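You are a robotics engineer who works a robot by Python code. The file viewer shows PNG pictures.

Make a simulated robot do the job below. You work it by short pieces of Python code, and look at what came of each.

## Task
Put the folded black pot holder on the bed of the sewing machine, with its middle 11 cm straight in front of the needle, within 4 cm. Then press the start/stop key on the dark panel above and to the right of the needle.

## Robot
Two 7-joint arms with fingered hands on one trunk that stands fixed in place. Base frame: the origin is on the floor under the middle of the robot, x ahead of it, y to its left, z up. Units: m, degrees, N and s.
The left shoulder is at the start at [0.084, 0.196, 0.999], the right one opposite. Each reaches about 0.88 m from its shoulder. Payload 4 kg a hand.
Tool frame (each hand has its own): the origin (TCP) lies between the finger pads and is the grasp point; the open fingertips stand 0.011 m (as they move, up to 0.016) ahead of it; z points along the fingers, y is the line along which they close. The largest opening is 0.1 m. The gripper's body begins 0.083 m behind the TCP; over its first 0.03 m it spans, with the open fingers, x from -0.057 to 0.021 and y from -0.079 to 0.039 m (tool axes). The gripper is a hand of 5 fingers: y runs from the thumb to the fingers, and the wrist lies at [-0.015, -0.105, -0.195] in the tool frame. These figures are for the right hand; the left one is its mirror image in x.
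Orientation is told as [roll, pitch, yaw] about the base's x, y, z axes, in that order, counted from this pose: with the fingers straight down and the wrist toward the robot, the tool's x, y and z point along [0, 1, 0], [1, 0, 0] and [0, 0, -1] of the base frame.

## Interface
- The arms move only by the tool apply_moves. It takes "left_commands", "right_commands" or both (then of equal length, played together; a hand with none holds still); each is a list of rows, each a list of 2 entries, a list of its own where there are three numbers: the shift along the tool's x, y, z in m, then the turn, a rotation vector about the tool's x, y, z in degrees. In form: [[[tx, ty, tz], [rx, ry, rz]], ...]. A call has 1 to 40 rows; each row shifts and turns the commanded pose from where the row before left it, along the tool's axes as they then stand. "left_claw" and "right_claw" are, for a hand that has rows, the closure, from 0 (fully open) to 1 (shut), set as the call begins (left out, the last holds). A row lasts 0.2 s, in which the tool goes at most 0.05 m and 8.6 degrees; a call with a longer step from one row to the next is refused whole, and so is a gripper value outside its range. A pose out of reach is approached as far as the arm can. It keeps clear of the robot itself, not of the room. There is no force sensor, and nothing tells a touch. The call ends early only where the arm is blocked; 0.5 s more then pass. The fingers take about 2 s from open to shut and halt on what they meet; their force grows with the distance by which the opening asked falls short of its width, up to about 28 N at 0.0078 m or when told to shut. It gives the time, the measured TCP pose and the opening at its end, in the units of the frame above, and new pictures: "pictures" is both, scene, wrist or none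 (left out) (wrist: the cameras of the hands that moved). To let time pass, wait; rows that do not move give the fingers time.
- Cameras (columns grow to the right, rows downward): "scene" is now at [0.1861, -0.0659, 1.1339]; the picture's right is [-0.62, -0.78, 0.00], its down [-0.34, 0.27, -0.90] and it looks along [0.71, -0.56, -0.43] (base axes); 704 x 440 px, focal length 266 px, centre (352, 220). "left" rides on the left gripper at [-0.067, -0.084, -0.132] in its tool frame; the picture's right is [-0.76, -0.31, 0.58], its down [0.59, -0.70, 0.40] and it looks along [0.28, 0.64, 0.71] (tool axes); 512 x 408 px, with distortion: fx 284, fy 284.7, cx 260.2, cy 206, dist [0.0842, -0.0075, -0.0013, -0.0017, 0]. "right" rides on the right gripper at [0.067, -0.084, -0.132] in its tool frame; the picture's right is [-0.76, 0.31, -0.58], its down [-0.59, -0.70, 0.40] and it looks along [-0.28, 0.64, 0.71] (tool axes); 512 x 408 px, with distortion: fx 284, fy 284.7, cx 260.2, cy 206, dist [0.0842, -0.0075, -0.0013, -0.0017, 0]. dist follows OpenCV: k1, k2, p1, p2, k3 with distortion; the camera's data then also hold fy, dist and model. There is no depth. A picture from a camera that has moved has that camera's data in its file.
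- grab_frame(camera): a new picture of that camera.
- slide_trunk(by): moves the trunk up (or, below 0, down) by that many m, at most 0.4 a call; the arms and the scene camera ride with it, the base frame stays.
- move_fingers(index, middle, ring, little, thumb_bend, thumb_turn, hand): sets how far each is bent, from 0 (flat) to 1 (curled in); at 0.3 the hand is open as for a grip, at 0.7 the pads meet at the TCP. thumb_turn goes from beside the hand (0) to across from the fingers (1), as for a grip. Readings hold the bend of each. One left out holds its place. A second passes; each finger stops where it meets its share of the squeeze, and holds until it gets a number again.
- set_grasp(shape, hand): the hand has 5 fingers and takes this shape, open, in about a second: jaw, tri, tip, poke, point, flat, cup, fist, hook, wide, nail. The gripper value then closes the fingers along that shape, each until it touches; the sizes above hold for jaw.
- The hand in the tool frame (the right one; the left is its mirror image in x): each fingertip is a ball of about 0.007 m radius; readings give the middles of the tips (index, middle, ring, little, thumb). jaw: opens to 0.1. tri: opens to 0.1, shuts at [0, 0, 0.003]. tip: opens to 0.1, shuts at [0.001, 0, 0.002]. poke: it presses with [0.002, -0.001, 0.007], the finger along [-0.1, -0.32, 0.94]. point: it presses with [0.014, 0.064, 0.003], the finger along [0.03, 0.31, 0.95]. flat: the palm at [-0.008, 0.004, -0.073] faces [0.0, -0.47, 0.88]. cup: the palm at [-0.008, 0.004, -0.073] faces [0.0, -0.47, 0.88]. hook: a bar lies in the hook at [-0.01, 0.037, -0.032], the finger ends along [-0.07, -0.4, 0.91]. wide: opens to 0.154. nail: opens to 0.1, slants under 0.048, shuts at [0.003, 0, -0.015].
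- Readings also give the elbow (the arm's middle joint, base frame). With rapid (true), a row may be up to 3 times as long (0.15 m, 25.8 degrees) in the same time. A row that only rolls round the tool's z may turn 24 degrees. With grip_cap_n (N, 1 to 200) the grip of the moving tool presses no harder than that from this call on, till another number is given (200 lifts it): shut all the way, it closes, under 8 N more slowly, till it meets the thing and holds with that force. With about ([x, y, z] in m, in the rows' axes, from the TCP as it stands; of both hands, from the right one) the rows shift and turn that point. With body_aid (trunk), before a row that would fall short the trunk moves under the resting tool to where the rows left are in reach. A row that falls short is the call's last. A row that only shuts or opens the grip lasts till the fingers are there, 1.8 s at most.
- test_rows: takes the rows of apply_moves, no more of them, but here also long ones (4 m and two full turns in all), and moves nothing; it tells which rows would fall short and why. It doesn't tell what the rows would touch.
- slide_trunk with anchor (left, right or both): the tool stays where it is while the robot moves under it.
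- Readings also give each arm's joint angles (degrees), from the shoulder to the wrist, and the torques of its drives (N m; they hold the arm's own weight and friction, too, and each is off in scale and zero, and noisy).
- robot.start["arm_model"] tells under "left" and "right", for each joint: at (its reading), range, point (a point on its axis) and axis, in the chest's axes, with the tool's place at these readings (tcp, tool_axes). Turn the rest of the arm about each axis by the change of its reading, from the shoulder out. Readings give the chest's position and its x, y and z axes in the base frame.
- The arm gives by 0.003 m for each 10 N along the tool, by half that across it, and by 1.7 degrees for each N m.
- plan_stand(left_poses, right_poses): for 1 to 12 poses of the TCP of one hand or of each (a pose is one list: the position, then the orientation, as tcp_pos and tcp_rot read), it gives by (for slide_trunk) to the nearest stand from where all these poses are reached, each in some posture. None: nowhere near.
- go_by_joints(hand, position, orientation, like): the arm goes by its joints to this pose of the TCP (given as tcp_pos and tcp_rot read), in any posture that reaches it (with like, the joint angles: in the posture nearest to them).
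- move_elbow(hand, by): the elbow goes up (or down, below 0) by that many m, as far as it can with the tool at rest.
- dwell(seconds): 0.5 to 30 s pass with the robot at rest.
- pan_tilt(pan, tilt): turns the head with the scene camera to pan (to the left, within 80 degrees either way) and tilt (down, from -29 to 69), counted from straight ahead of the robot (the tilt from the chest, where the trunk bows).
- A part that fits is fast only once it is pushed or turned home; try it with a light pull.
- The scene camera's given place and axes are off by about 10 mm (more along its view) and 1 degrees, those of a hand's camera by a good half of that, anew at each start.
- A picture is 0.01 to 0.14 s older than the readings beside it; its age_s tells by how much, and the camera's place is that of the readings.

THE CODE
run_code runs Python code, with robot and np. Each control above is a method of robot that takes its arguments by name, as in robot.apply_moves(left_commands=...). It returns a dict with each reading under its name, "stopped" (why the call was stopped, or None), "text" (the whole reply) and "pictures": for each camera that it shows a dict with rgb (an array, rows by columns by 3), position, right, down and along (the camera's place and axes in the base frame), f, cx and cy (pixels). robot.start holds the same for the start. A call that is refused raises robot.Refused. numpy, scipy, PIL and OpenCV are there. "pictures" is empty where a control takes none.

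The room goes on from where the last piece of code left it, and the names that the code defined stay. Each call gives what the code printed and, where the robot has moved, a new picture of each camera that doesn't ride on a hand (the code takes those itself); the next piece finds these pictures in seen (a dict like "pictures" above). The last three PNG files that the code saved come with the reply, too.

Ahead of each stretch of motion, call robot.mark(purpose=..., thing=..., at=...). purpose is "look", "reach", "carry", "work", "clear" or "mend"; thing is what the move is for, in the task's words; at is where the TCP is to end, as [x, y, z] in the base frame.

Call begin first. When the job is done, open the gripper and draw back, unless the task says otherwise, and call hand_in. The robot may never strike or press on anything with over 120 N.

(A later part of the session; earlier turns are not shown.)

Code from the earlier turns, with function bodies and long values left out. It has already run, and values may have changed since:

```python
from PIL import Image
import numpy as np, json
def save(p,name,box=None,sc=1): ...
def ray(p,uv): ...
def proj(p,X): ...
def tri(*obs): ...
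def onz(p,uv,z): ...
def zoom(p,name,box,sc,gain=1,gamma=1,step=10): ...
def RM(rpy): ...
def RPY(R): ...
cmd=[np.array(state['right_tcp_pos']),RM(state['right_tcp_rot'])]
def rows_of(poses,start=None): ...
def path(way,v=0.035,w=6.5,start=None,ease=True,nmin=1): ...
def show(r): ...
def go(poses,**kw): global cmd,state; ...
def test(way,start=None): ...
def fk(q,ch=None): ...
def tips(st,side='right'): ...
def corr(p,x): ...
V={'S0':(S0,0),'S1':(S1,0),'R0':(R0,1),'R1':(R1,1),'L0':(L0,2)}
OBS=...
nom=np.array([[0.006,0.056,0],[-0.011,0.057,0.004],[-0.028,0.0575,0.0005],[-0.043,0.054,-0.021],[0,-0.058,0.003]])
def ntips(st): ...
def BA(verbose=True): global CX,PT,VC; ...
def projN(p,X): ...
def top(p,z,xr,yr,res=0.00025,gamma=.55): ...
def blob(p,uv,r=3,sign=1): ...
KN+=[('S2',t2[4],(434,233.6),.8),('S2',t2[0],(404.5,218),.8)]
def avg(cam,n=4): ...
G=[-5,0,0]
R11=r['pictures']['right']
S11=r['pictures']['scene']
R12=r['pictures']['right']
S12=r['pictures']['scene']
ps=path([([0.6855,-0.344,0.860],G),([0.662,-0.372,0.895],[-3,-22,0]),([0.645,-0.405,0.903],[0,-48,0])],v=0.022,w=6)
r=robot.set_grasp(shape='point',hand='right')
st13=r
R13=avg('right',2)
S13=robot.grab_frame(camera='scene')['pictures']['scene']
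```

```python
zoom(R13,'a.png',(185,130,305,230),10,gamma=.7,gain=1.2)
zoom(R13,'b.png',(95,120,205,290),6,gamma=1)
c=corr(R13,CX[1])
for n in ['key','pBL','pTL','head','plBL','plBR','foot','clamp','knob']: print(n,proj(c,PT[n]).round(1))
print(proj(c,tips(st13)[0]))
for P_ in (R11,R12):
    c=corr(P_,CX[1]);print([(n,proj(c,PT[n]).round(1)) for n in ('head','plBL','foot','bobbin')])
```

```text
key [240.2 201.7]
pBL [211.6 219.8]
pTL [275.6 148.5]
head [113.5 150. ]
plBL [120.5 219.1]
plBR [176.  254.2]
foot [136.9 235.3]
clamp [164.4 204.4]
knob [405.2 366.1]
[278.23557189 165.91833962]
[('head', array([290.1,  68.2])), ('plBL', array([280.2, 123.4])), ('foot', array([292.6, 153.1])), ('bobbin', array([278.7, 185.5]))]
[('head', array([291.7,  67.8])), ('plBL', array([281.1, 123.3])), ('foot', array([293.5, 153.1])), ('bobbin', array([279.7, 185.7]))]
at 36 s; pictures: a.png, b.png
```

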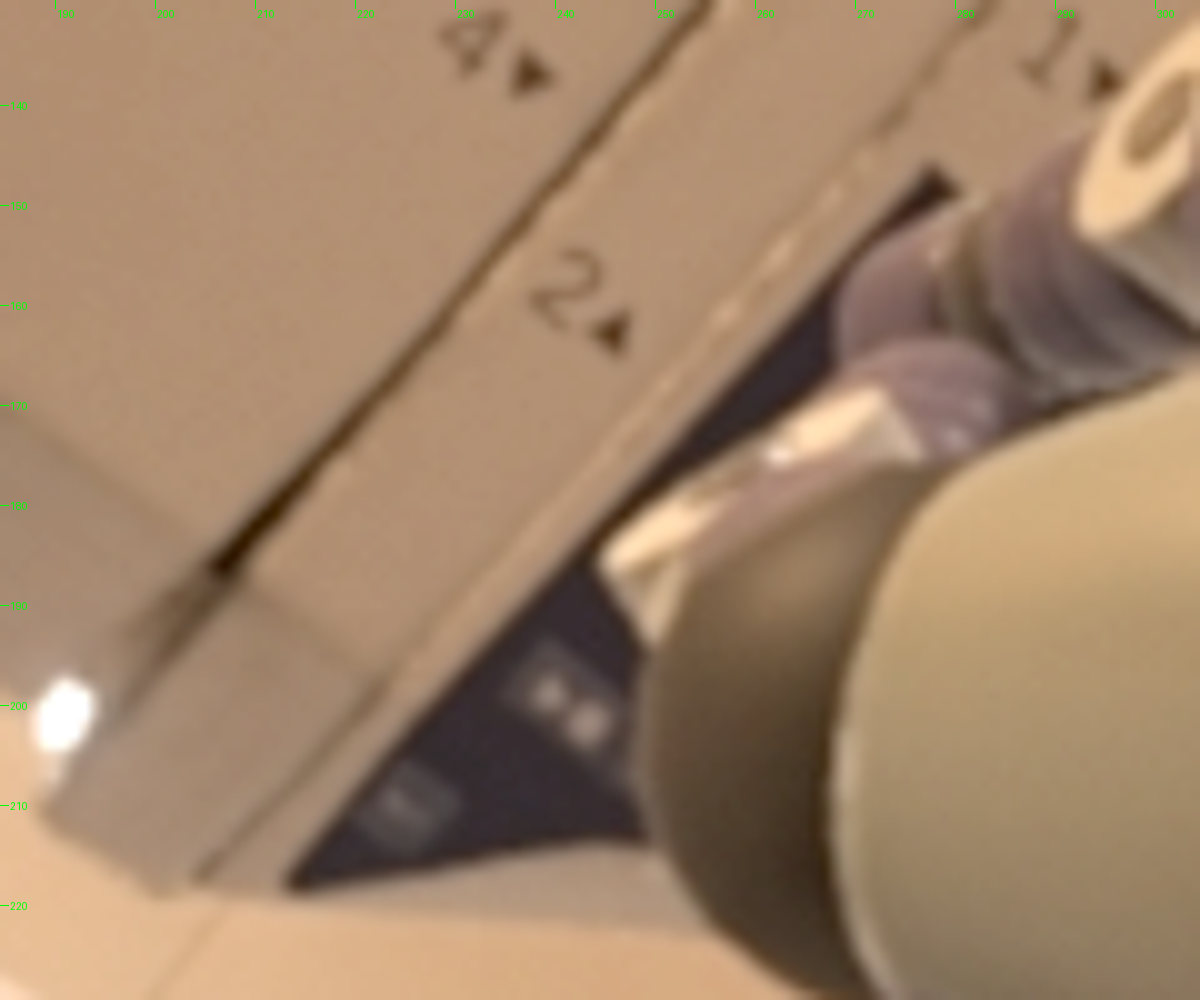

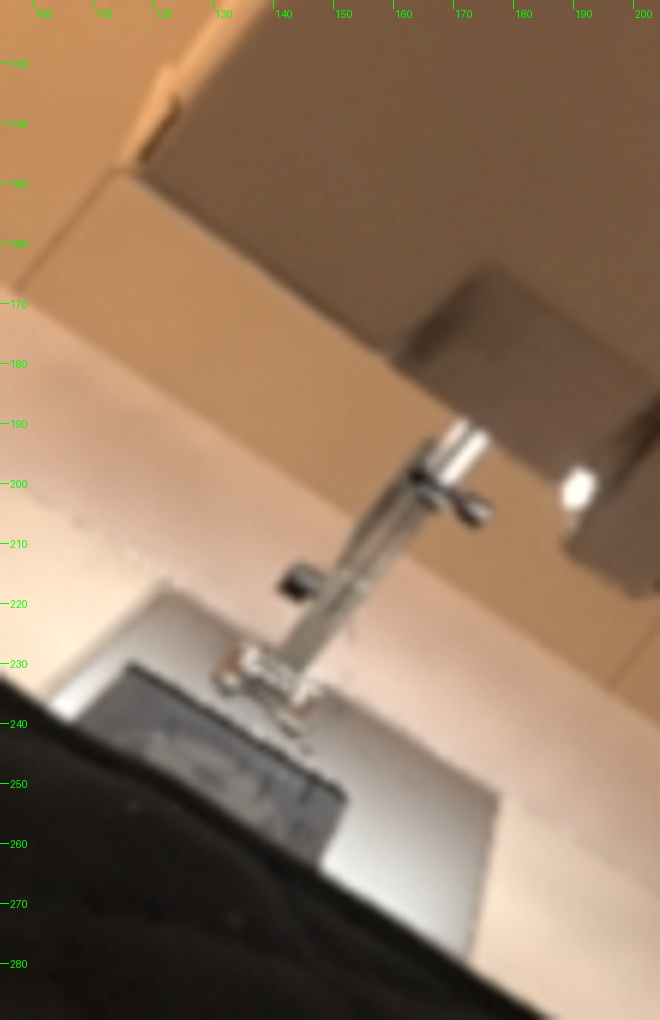

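```python
V['R13']=(R13,1);V['R12']=(R12,1)
OBS['key']['R13']=(240.6,200.3);OBS['pBL']['R13']=(211.7,218.3);OBS['pTL']['R13']=(277,145.5)
OBS['plBL']['R13']=(121.5,216);OBS['plBR']['R13']=(177.7,251.5);OBS['foot']['R13']=(138,233);OBS['clamp']['R13']=(166,201.5)
OBS['plBL']['R12']=(283.5,121.5);OBS['head']['R12']=(297.5,67.5);OBS['head']['R13']=(116.5,148)
OBS['tri2']=dict(R13=(244.8,163.2),R0=(234.6,98.7),R12=(504,133))
OBS['tri4']=dict(R13=(236.5,136.7),R0=(228.3,83.6))
KN.append(('R13',tips(st13)[0],(275.7,161.2),1.5))
BA()
```

```text
cost 32.523413843528616
[[ 7.2 -3.1 12. ]
 [ 2.8  2.  -1.7]
 [ 1.5 -2.6  1.4]] [[-0.75 -0.14 -0.43]
 [-0.75 -0.41 -0.21]
 [ 0.57  0.11  0.61]]
bobbin [ 0.7623 -0.3505  0.8181] [2.  1.  1.7] {'S0': [-0.1, 0.2], 'R0': [-0.1, -0.1], 'L0': [0.1, -0.3], 'R10': [-0.0, -0.0]}
plBL [ 0.8213 -0.3256  0.8209] [2.1 1.  1.4] {'S0': [-0.1, 0.1], 'R0': [-0.2, -0.7], 'L0': [-0.2, -0.3], 'R10': [0.1, -0.6], 'R13': [0.3, 0.6], 'R12': [-0.1, 0.7]}
plBR [ 0.822  -0.397   0.8205] [2.6 1.1 1.6] {'S0': [0.1, -0.1], 'R0': [0.0, -0.3], 'L0': [0.5, 0.2], 'R10': [0.3, -0.3], 'R13': [-0.4, 0.2]}
plFR [ 0.7469 -0.3961  0.8198] [2.8 1.6 2.4] {'S0': [-0.2, -0.1], 'R0': [0.1, 0.3], 'L0': [0.1, 0.2]}
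foot [ 0.8024 -0.349   0.8214] [2.2 1.  1.4] {'S0': [-0.5, -0.1], 'R0': [0.3, 0.5], 'L0': [0.5, 0.4], 'R10': [0.1, -0.2], 'R13': [0.1, 0.0]}
head [ 0.7643 -0.291   0.8871] [1.9 0.9 1.1] {'S0': [0.7, -0.3], 'R0': [0.7, 0.1], 'L0': [-0.1, -0.5], 'R12': [-0.6, -0.2], 'R13': [-0.2, -0.1]}
pTL [ 0.7611 -0.3995  0.9802] [2.  1.1 1. ] {'S0': [0.1, -0.1], 'R0': [-0.2, -0.2], 'R13': [-0.1, 0.1]}
pTR [ 0.7598 -0.4827  0.9808] [2.7 1.6 1. ] {'S0': [-0.1, -0.3], 'R0': [-0.3, -0.4], 'R10': [-0.0, 0.2]}
pBR [ 0.7624 -0.4845  0.9471] [3.5 2.1 2. ] {'S0': [-0.0, -0.0], 'R0': [-0.0, 0.1]}
pBL [ 0.7715 -0.395   0.8843] [2.  1.  1.2] {'S0': [-0.3, 0.3], 'R0': [-0.0, 0.2], 'L0': [-0.0, 0.4], 'R10': [0.2, 0.2], 'R13': [0.5, -0.3]}
led [ 0.7629 -0.4182  0.9343] [3.  1.1 1.3] {'S0': [0.1, -0.1], 'R0': [0.1, -0.2], 'R10': [-0.1, 0.0]}
ph1 [ 0.584  -0.5925  0.7448] [1.  0.9 1.9] {'S0': [0.3, 0.0], 'R0': [-0.9, 0.2], 'R1': [-0.1, 0.2], 'R2': [0.2, -0.3]}
ph2 [ 0.5751 -0.765   0.7476] [1.1 2.8 2.6] {'S0': [-0.0, -0.1], 'R1': [0.1, 0.3], 'R2': [-0.1, -0.3]}
legR [ 0.6312 -0.5317  0.7383] [1.2 1.  1.8] {'S0': [-0.0, 0.1], 'R0': [0.7, -0.5], 'R1': [-0.1, 0.1]}
legM [ 0.6292 -0.2502  0.7395] [2.3 1.3 2.6] {'S0': [0.1, -0.1], 'R0': [-0.4, 0.8], 'L0': [-0.7, -0.3]}
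bedc [ 0.7379 -0.5643  0.8209] [2.  0.9 1.5] {'S0': [-0.0, -0.0], 'R0': [0.1, -0.1], 'R1': [-0.1, 0.0]}
pencil [ 0.7111 -0.9624  0.7427] [4.5 9.2 4.5] {'S0': [-0.0, 0.1], 'R1': [-0.0, -0.3], 'R2': [0.1, 0.3]}
dispBL [ 0.742  -0.6387  0.9296] [3.3 1.4 1. ] {'S0': [-0.0, 0.1], 'R1': [0.0, -0.0]}
dispBR [ 0.7323 -0.7275  0.9314] [6.8 5.5 1.4] {'S0': [-0.3, 0.6], 'R1': [0.2, 0.1]}
knob [ 0.7258 -0.653   0.8864] [3.6 1.8 1.6] {'S0': [-0.0, -0.4], 'R1': [-0.1, 0.1]}
sp1 [ 0.6488 -0.6748  0.747 ] [2.6 2.2 4.1] {'R1': [0.1, 0.2], 'R2': [-0.1, -0.1]}
sp2 [ 0.6372 -0.6915  0.7475] [2.4 2.6 4.1] {'R1': [0.1, 0.2], 'R2': [-0.1, -0.2]}
notch [ 0.5817 -0.6505  0.7451] [1.4 2.  4.8] {'R1': [0.1, 0.2], 'R2': [-0.0, -0.1]}
crease [ 0.7556 -0.636   0.8186] [4.2 1.3 2.2] {'R1': [-0.7, -0.7], 'R2': [0.5, 0.6]}
key [ 0.7613 -0.4043  0.9167] [2.1 1.  1.1] {'R10': [-0.0, 0.1], 'R0': [0.4, 0.3], 'S0': [-0.1, 0.2], 'R13': [0.0, -0.4]}
kdown [ 0.7607 -0.4161  0.9173] [3.1 1.1 1.6] {'R10': [-0.1, 0.1], 'R0': [-0.1, 0.1], 'S0': [-0.1, -0.2]}
kup [ 0.7602 -0.4395  0.9326] [3.2 1.3 1.5] {'R10': [0.2, 0.0], 'R0': [-0.2, 0.1], 'S0': [-0.1, 0.1]}
clamp [ 0.8015 -0.3513  0.8652] [2.5 1.  1.3] {'R10': [0.2, -0.5], 'S0': [0.3, 0.2], 'R13': [-0.1, 0.4]}
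tri2 [ 0.7619 -0.3855  0.9473] [1.6 1.1 0.9] {'R13': [0.1, 0.1], 'R0': [-0.2, 0.2], 'R12': [-0.0, -0.1]}
tri4 [ 0.7614 -0.364   0.9614] [2.4 1.1 1.1] {'R13': [0.1, 0.1], 'R0': [-0.1, -0.1]}
R1 [ 0.2 -1. ]
R1 [-0.5 -0.2]
R1 [-0.6  0.4]
R1 [ 2.7 -5.4]
S0 [-0.8  0.2]
S0 [0.3 0.7]
S0 [0.4 0.8]
S0 [ 0.2 -0.8]
S1 [ 0.5 -0.1]
S1 [0.8 0.3]
S2 [ 0.5 -0.9]
S2 [-0.6  0.4]
R13 [1.6 3. ]
at 36 s; pictures: none, as the robot has not moved
```

```python
GP=[0,-48,0];RP=RM(GP);TIP=np.array([0.0145,0.066,-0.0055])
def tcp_for(t): return np.array(t)-RP@TIP
robot.mark(purpose='reach',thing='start/stop key',at=tcp_for([0.722,-0.4035,0.9168]).round(4).tolist())
ps=path([(tcp_for([0.706,-0.402,0.924]),GP),(tcp_for([0.722,-0.4035,0.9168]),GP)],v=0.015)
print(robot.test_rows(right_commands=rows_of(ps+[(tcp_for([0.758,-0.4035,0.9168]),RP)]))['text'])
r=go(ps);st14=r
R14=avg('right',2);S14=robot.grab_frame(camera='scene')['pictures']['scene']
zoom(R14,'a.png',(215,115,315,205),12,gamma=.7,gain=1.3)
zoom(S14,'b.png',(280,140,380,240),10,gamma=.7)
print(cmd[0],tips(r)[0]);c=corr(R14,CX[1]);print(proj(c,PT['key']),proj(c,tips(r)[0]))
```

```text
every row is in reach
right fingertips at the last pose, as now bent (base frame): [[0.759, -0.404, 0.917], [0.676, -0.428, 0.878], [0.672, -0.442, 0.879], [0.672, -0.453, 0.883], [0.722, -0.4, 0.906]]
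stopped None
clock 37.9
right_tcp_pos [0.6823, -0.4168, 0.8628]
right_tcp_rot [0.0, -47.9, 0.1]
right_gripper_width 0.0
right_bend [0.26, 1.0, 1.0, 1.0, 1.0, 0.87]
right_fingertips [[0.0147, 0.0619, -0.003], [-0.0107, -0.019, -0.045], [-0.0233, -0.0225, -0.0515], [-0.0339, -0.0203, -0.0554], [0.017, 0.0304, -0.0237]]
right_joint angles [-50.2, 103.3, 44.0, 103.6, -27.8, -27.9, 124.6]
right_joint torques [12.27, 5.3, 9.84, 0.1, -0.27, -0.57, 0.0]
right_elbow [0.1832, -0.5248, 1.0264]
chest position [0.0656, -0.0016, 1.0024]
[ 0.68192468 -0.418       0.86407222] [ 0.72154776 -0.40203148  0.91073958]
[266.7099905  162.18875223] [272.46530258 169.35910467]
at 38 s; pictures: scene, a.png, b.png
```

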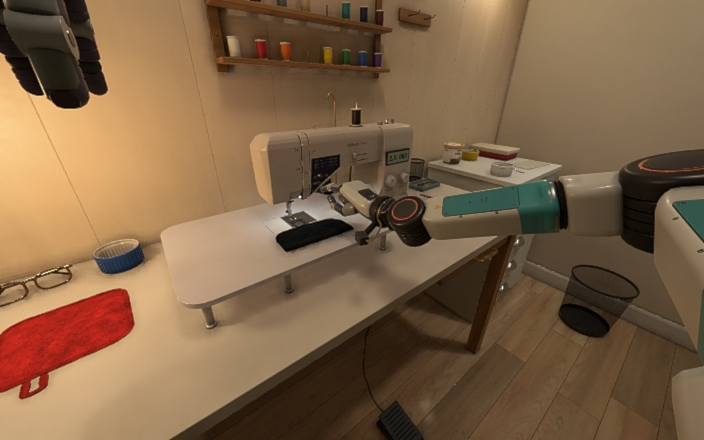

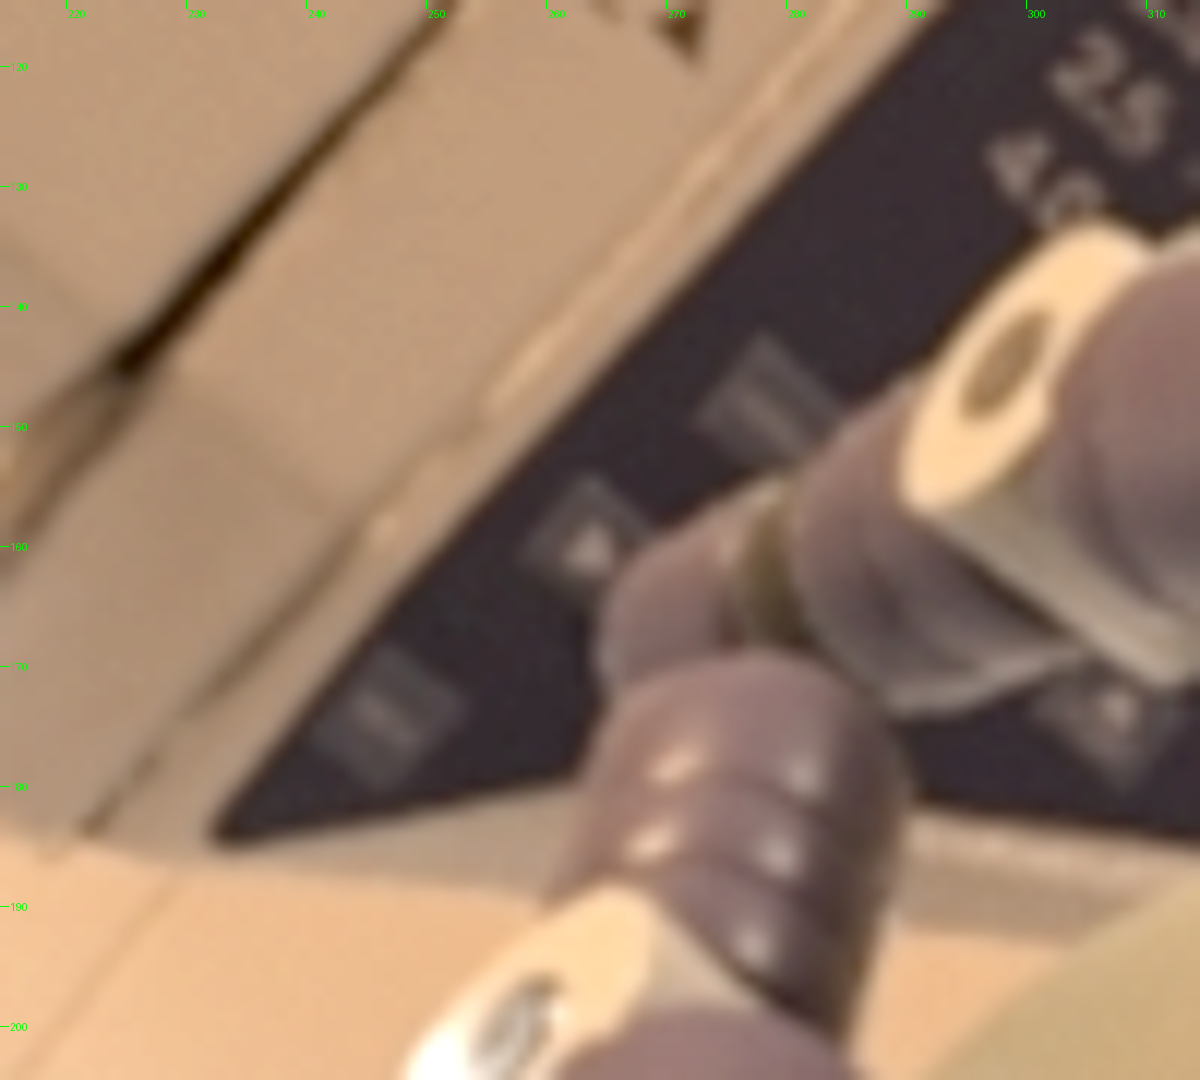

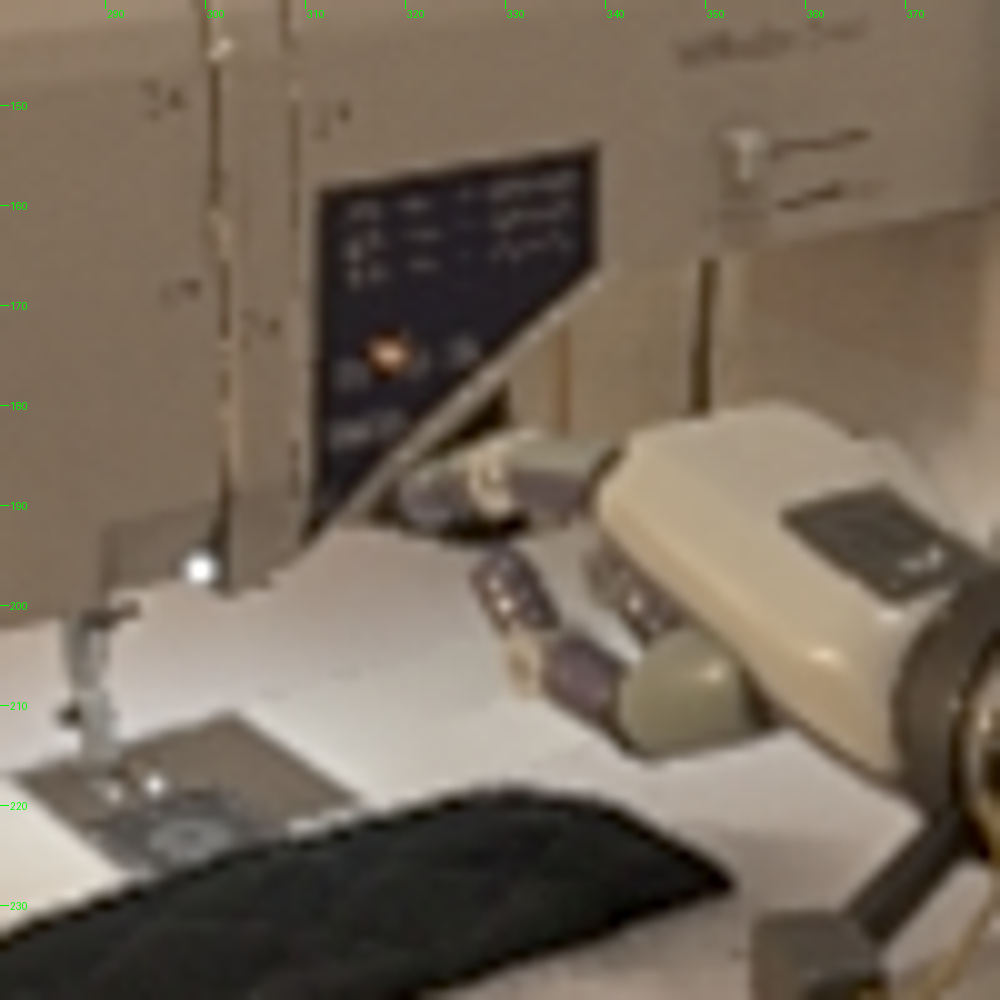

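```python
c=corr(R14,CX[1])
def onx(p,uv,x):
    o,d=ray(p,uv);return o+d*(x-o[0])/d[0]
kv=onx(c,(266.1,162.3),0.7608);tv=onx(c,(273.2,167.7),0.7215)
print('key',kv.round(4),'tip',tv.round(4),'diff',(kv-tv).round(4))
for n,uv in dict(kTL=(263.7,153.7),kBL=(257.3,161.3),above=(278.5,149.3),below=(246.8,174.3),tri=(263.7,160.3),pBL=(232,184.5)).items(): print(n,onx(c,uv,0.761).round(4))
cs=corr(S14,CX[0])
print(proj(cs,tv),proj(cs,PT['key']))
print(tri((cs,(321.8,189.6)),(c,(273.2,167.7))))
```

```text
key [ 0.7608 -0.4038  0.9163] tip [ 0.7215 -0.4017  0.912 ] diff [ 0.0393 -0.0021  0.0043]
kTL [ 0.761  -0.3978  0.9204]
kBL [ 0.761  -0.3974  0.9122]
above [ 0.761  -0.4054  0.9313]
below [ 0.761  -0.3972  0.8983]
tri [ 0.761  -0.4012  0.9163]
pBL [ 0.761  -0.3927  0.884 ]
[321.72811171 189.12200828] [314.12472674 182.94124109]
(array([ 0.7197, -0.401 ,  0.9116]), [0.0003, 0.0003])
at 38 s; pictures: none, as the robot has not moved
```

```python
base=cmd[0]+np.array([0,-0.0013,0.0043])
robot.mark(purpose='reach',thing='start/stop key',at=(base+[0.0235,0,0]).round(4).tolist())
ps=[(base+np.array(d),RP) for d in ([0.005,0.0005,-0.002],[0.013,0,0],[0.02,0,0],[0.0235,0,0])]
r=go(ps);st15=r
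R15=avg('right',2);S15=robot.grab_frame(camera='scene')['pictures']['scene']
zoom(R15,'a.png',(215,115,315,205),12,gamma=.7,gain=1.3)
zoom(S15,'b.png',(280,140,380,240),10,gamma=.7)
print(cmd[0],tips(r)[0]);c=corr(R15,CX[1]);print(proj(c,kv),proj(c,tips(r)[0]))
```

```text
stopped None
clock 38.9
right_tcp_pos [0.7052, -0.4187, 0.8696]
right_tcp_rot [-0.1, -47.9, 0.2]
right_gripper_width 0.0
right_bend [0.26, 1.0, 1.0, 1.0, 1.0, 0.87]
right_fingertips [[0.0147, 0.0619, -0.003], [-0.0107, -0.019, -0.045], [-0.0233, -0.0225, -0.0515], [-0.0339, -0.0203, -0.0554], [0.017, 0.0304, -0.0237]]
right_joint angles [-52.0, 107.3, 45.4, 98.7, -28.3, -26.8, 127.9]
right_joint torques [13.39, 5.46, 9.77, -0.73, -0.27, -0.64, 0.03]
right_elbow [0.2052, -0.5182, 1.0274]
chest position [0.0655, -0.0015, 1.0024]
[ 0.70542468 -0.4193      0.86837222] [ 0.74444095 -0.40385772  0.91752238]
[266.8649489 169.4808127] [273.49151017 169.63669265]
at 39 s; pictures: scene, a.png, b.png
```

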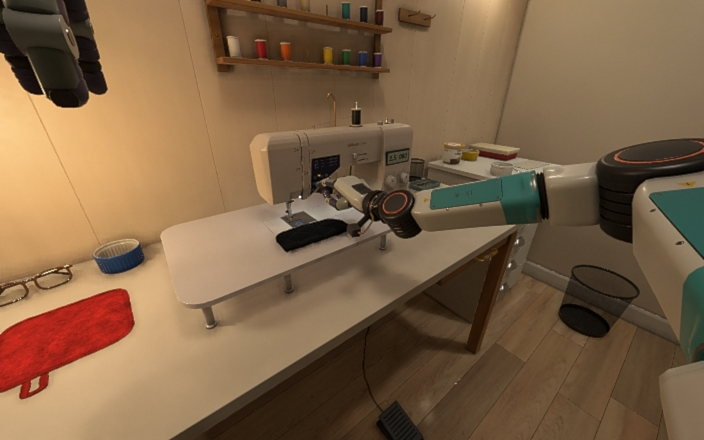

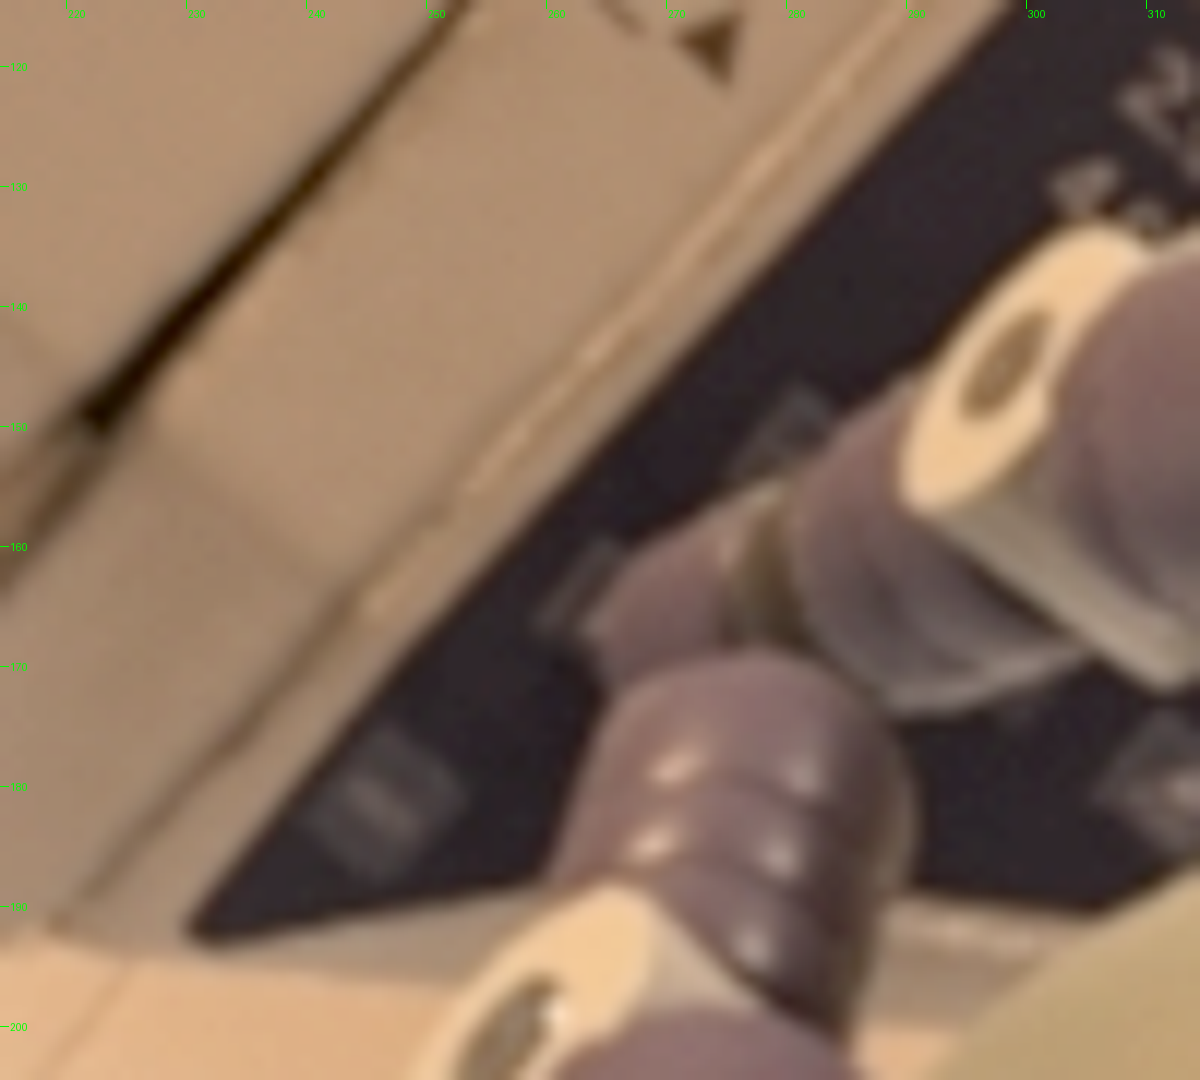

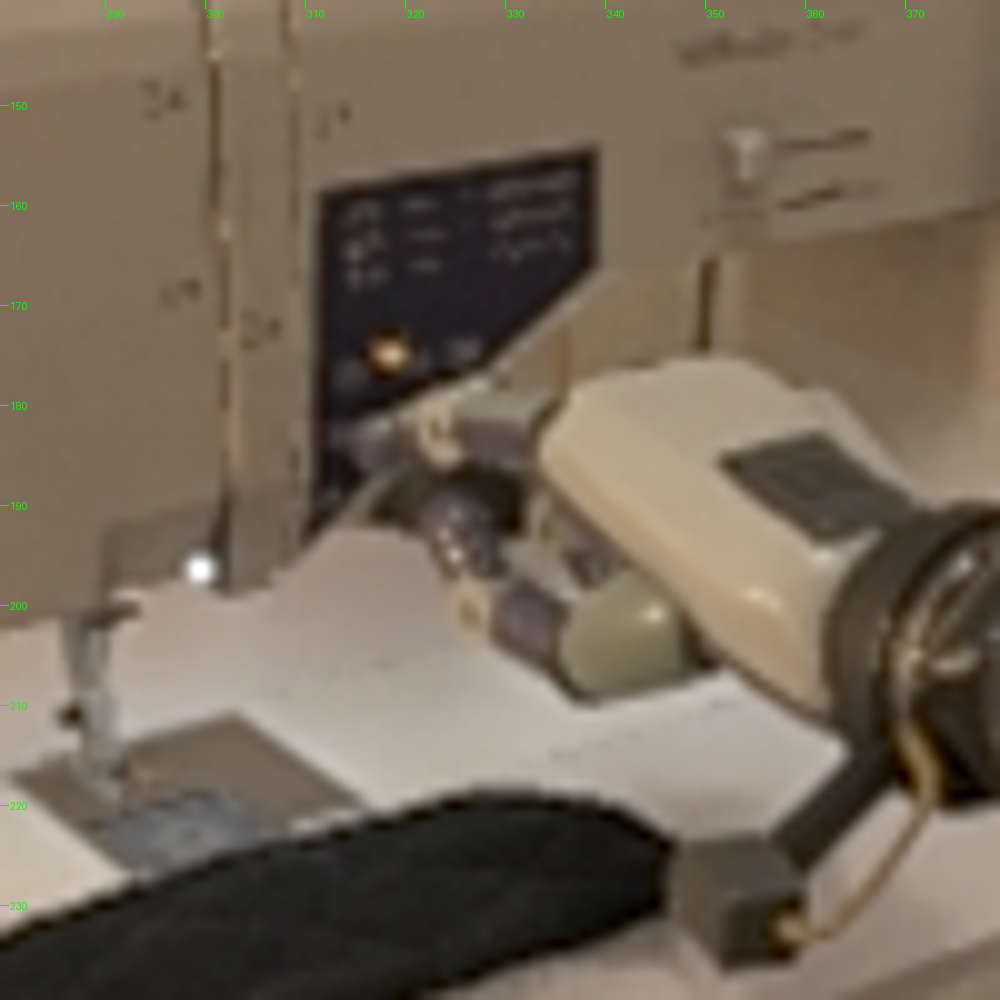

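```python
c=corr(R15,CX[1])
kTL=onx(c,(265,158.8),0.761);kBL=onx(c,(258,166.7),0.761);tv=onx(c,(273.2,167.7),0.7442)
kc=(kTL+kBL)/2+np.array([0,-0.0062,0]);print(kTL.round(4),kBL.round(4),kc.round(4),tv.round(4))
dy=float(np.clip(kc[1]+0.0006-tv[1],-.002,.002));dz=float(np.clip(kc[2]-tv[2],-.003,.003));print(dy,dz)
base=cmd[0]+np.array([0,dy,dz*0.7])
robot.mark(purpose='work',thing='start/stop key',at=(base+[0.012,0,0]).round(4).tolist())
ps=[(base+np.array([d,0,0]),RP) for d in (0.004,0.0075,0.010,0.012)]
r=go(ps,pictures='both');st16=r
R16=r['pictures']['right'];S16=r['pictures']['scene']
zoom(R16,'a.png',(115,105,335,265),5,gamma=.7,gain=1.3)
zoom(S16,'b.png',(270,130,420,240),7,gamma=.7)
print(cmd[0],tips(r)[0])
```

```text
[ 0.761  -0.3976  0.9215] [ 0.761  -0.3971  0.9136] [ 0.761  -0.4036  0.9176] [ 0.7442 -0.4028  0.9184]
-0.00022585838339622688 -0.0008411665460141826
stopped None
clock 40.2
right_tcp_pos [0.7161, -0.419, 0.8699]
right_tcp_rot [-0.3, -48.6, 0.4]
right_gripper_width 0.0
right_bend [0.27, 1.0, 1.0, 1.0, 1.0, 0.87]
right_fingertips [[0.0157, 0.0609, -0.0031], [-0.0107, -0.019, -0.045], [-0.0233, -0.0225, -0.0515], [-0.0339, -0.0203, -0.0554], [0.017, 0.0304, -0.0237]]
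right_joint angles [-53.4, 109.4, 45.4, 96.2, -31.7, -27.2, 132.5]
right_joint torques [13.32, 6.74, 10.51, -2.8, 0.04, -0.84, 0.03]
right_elbow [0.2156, -0.5114, 1.0357]
chest position [0.0644, 0.0006, 1.0043]
[ 0.71742468 -0.41952586  0.86778341] [ 0.7539996  -0.40301901  0.91757744]
at 40 s; pictures: scene, a.png, b.png
```

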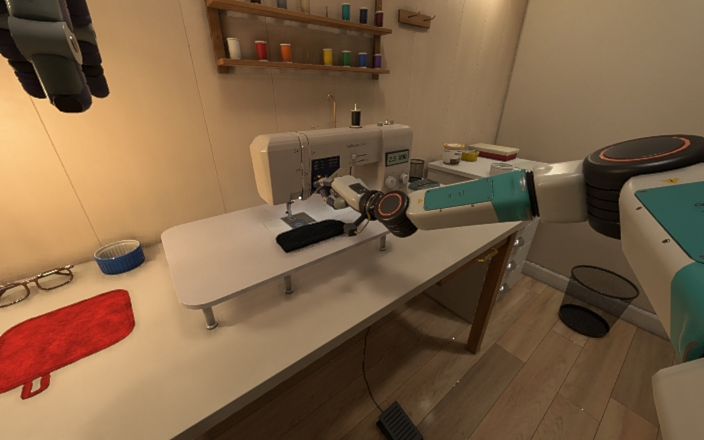

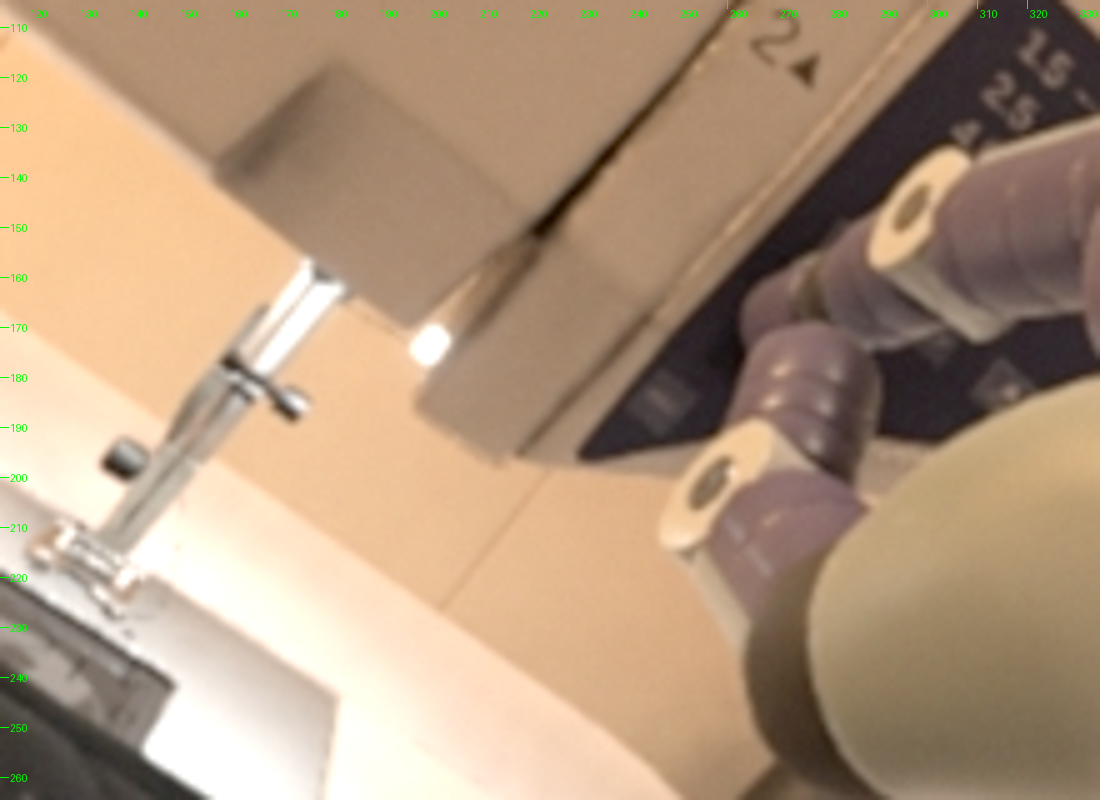

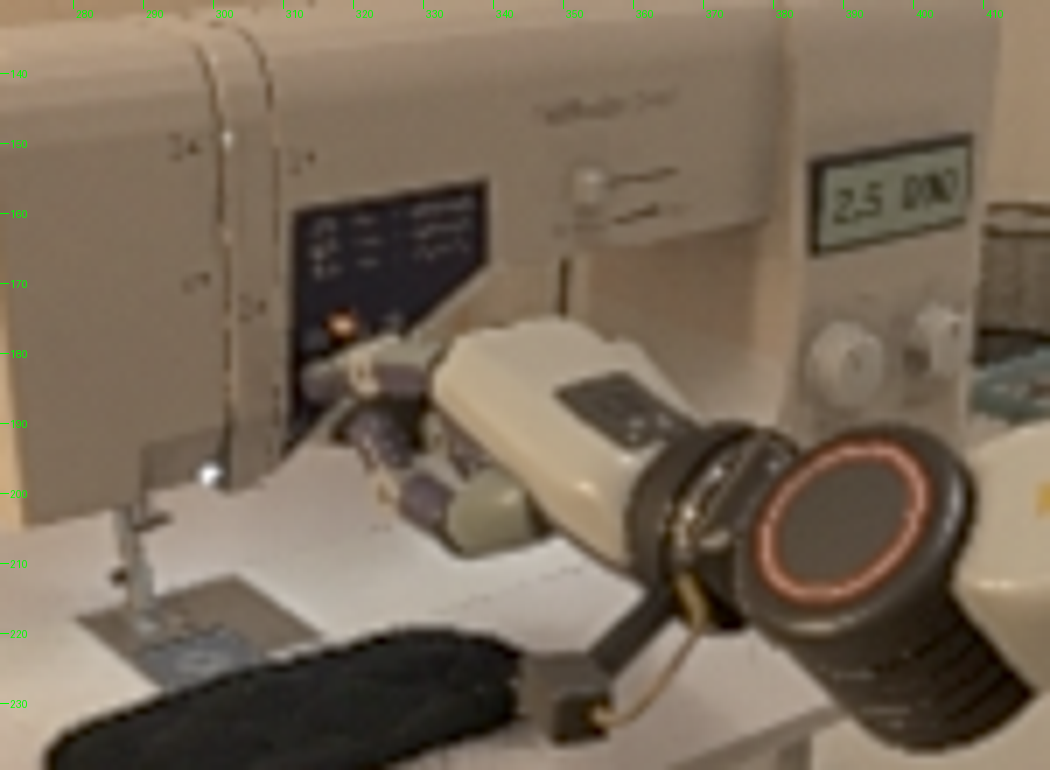

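```python
fr=[robot.grab_frame(camera='right') for _ in range(4)]
print([f.get('clock') for f in fr])
ims=[R16]+[f['pictures']['right'] for f in fr]
Image.fromarray(np.hstack([p['rgb'][140:240,110:200] for p in ims])).resize((1350,300),Image.BICUBIC).save('a.png')
S=robot.grab_frame(camera='scene')['pictures']['scene']
zoom(S,'b.png',(270,130,420,240),7,gamma=.7)
```

```text
[None, None, None, None]
at 43 s; pictures: a.png, b.png
```

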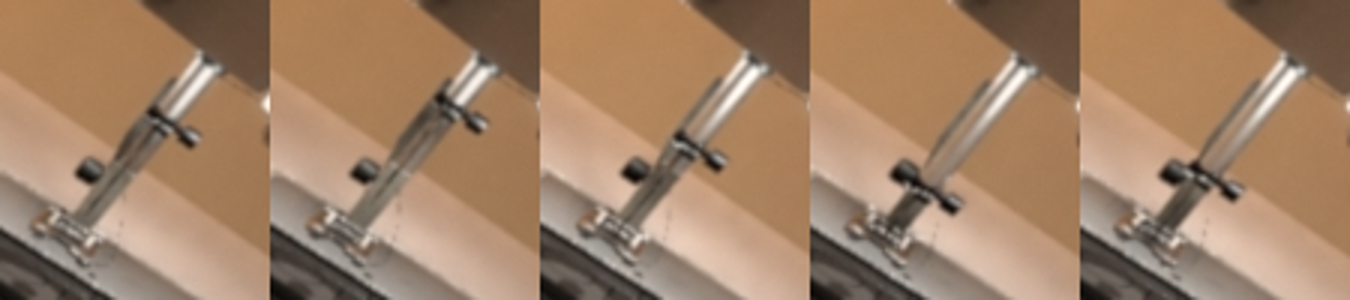

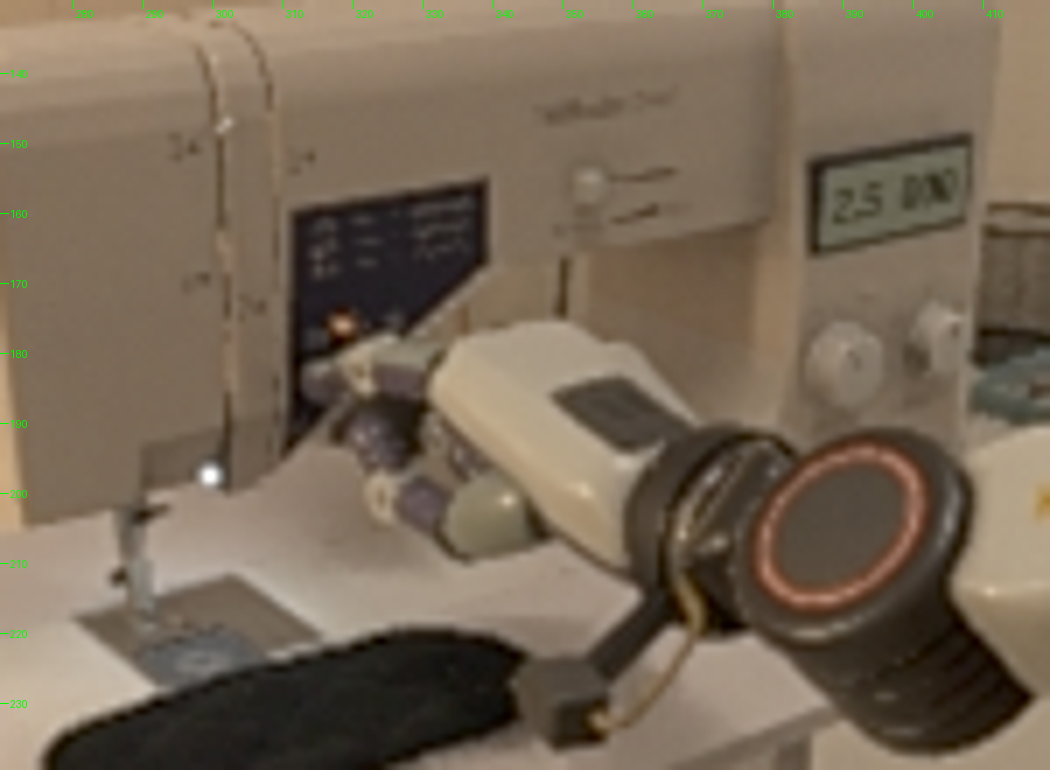

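```python
robot.mark(purpose='clear',thing='start/stop key',at=[0.56,-0.47,0.96])
p0=cmd[0].copy()
ps=path([(p0+[-0.035,0,0.002],GP),([0.62,-0.44,0.91],GP),([0.56,-0.47,0.96],[0,-42,0])],v=0.03)
print(robot.test_rows(right_commands=rows_of(ps))['text'])
r=go(ps,pictures='both')
fr=[robot.grab_frame(camera='right')['pictures']['right'] for _ in range(5)]
c=corr(fr[-1],CX[1]);u,v=proj(c,PT['clamp']).astype(int)
Image.fromarray(np.hstack([p['rgb'][v-25:v+35,u-30:u+25] for p in fr])).resize((1375,300),Image.BICUBIC).save('a.png')
zoom(fr[-1],'b.png',(0,0,512,408),2,gamma=.7,step=20)
S=robot.grab_frame(camera='scene')['pictures']['scene']
top(corr(S,CX[0]),0.828,(0.60,0.82),(-0.47,-0.23)).save('c.png')
```

```text
every row is in reach
right fingertips at the last pose, as now bent (base frame): [[0.605, -0.455, 1.004], [0.517, -0.479, 0.981], [0.51, -0.492, 0.984], [0.509, -0.503, 0.988], [0.567, -0.452, 0.998]]
stopped None
clock 45.5
right_tcp_pos [0.5608, -0.4687, 0.9602]
right_tcp_rot [-0.2, -41.6, 0.2]
right_gripper_width 0.093
right_bend [0.27, 1.0, 1.0, 1.0, 1.0, 0.87]
right_fingertips [[0.014, 0.0615, -0.0039], [-0.0107, -0.019, -0.045], [-0.0233, -0.0225, -0.0515], [-0.0339, -0.0203, -0.0554], [0.017, 0.0304, -0.0237]]
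right_joint angles [-43.0, 76.7, 67.7, 117.4, 56.4, -29.4, 31.6]
right_joint torques [5.04, 8.17, 9.39, 0.56, -0.25, 1.17, 0.03]
right_elbow [0.047, -0.5362, 0.9628]
chest position [0.0654, -0.0002, 1.0039]
at 47 s; pictures: scene, a.png, b.png, c.png
```

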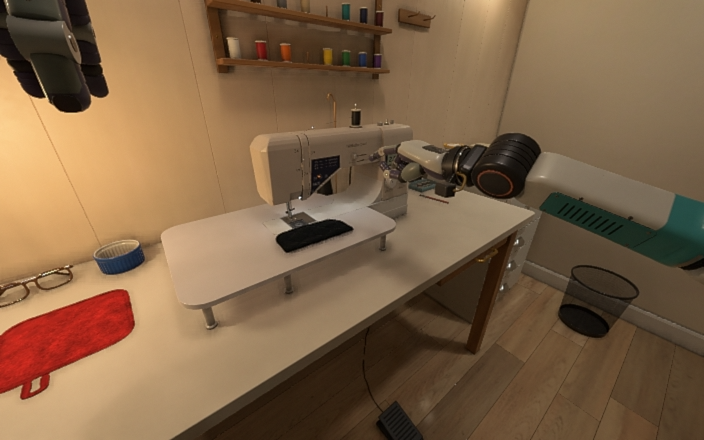

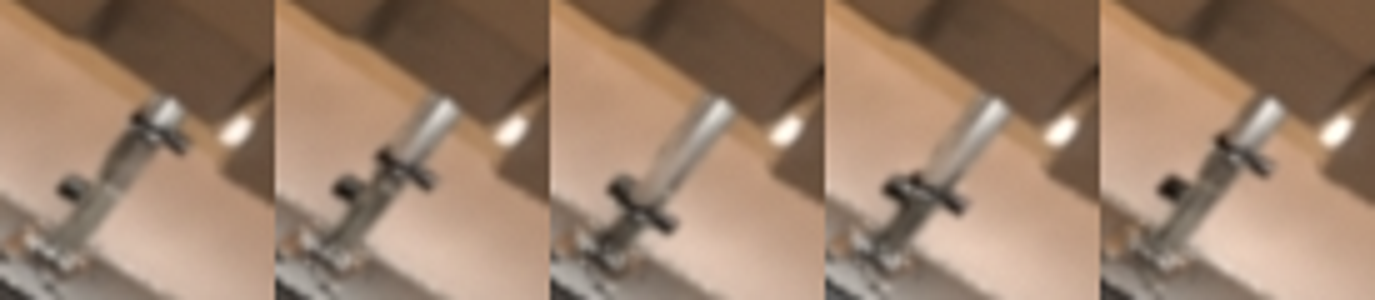

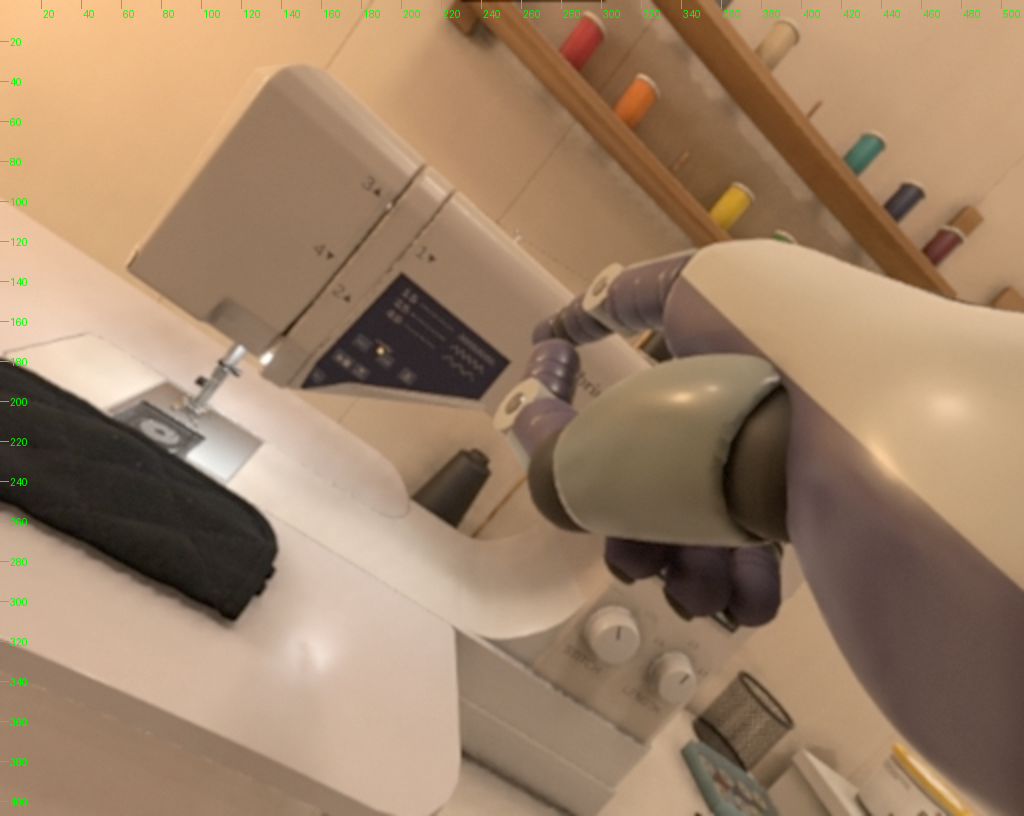

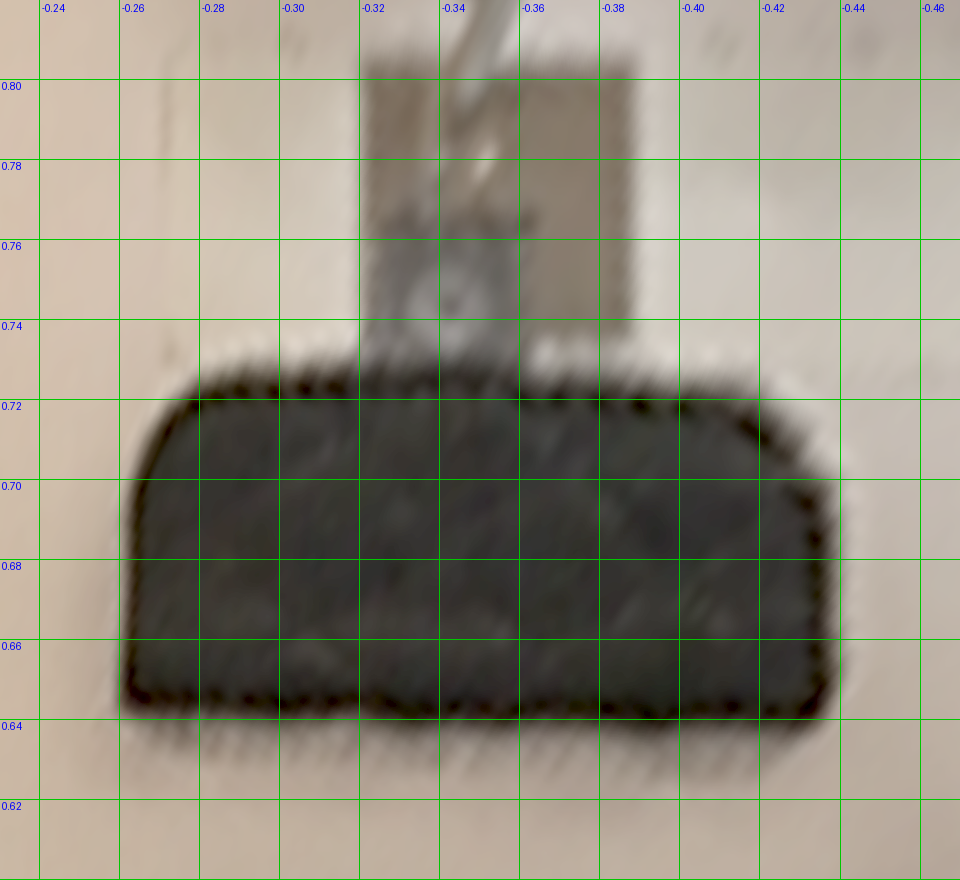

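Request:
hand_in()

```text
Handed in.
```

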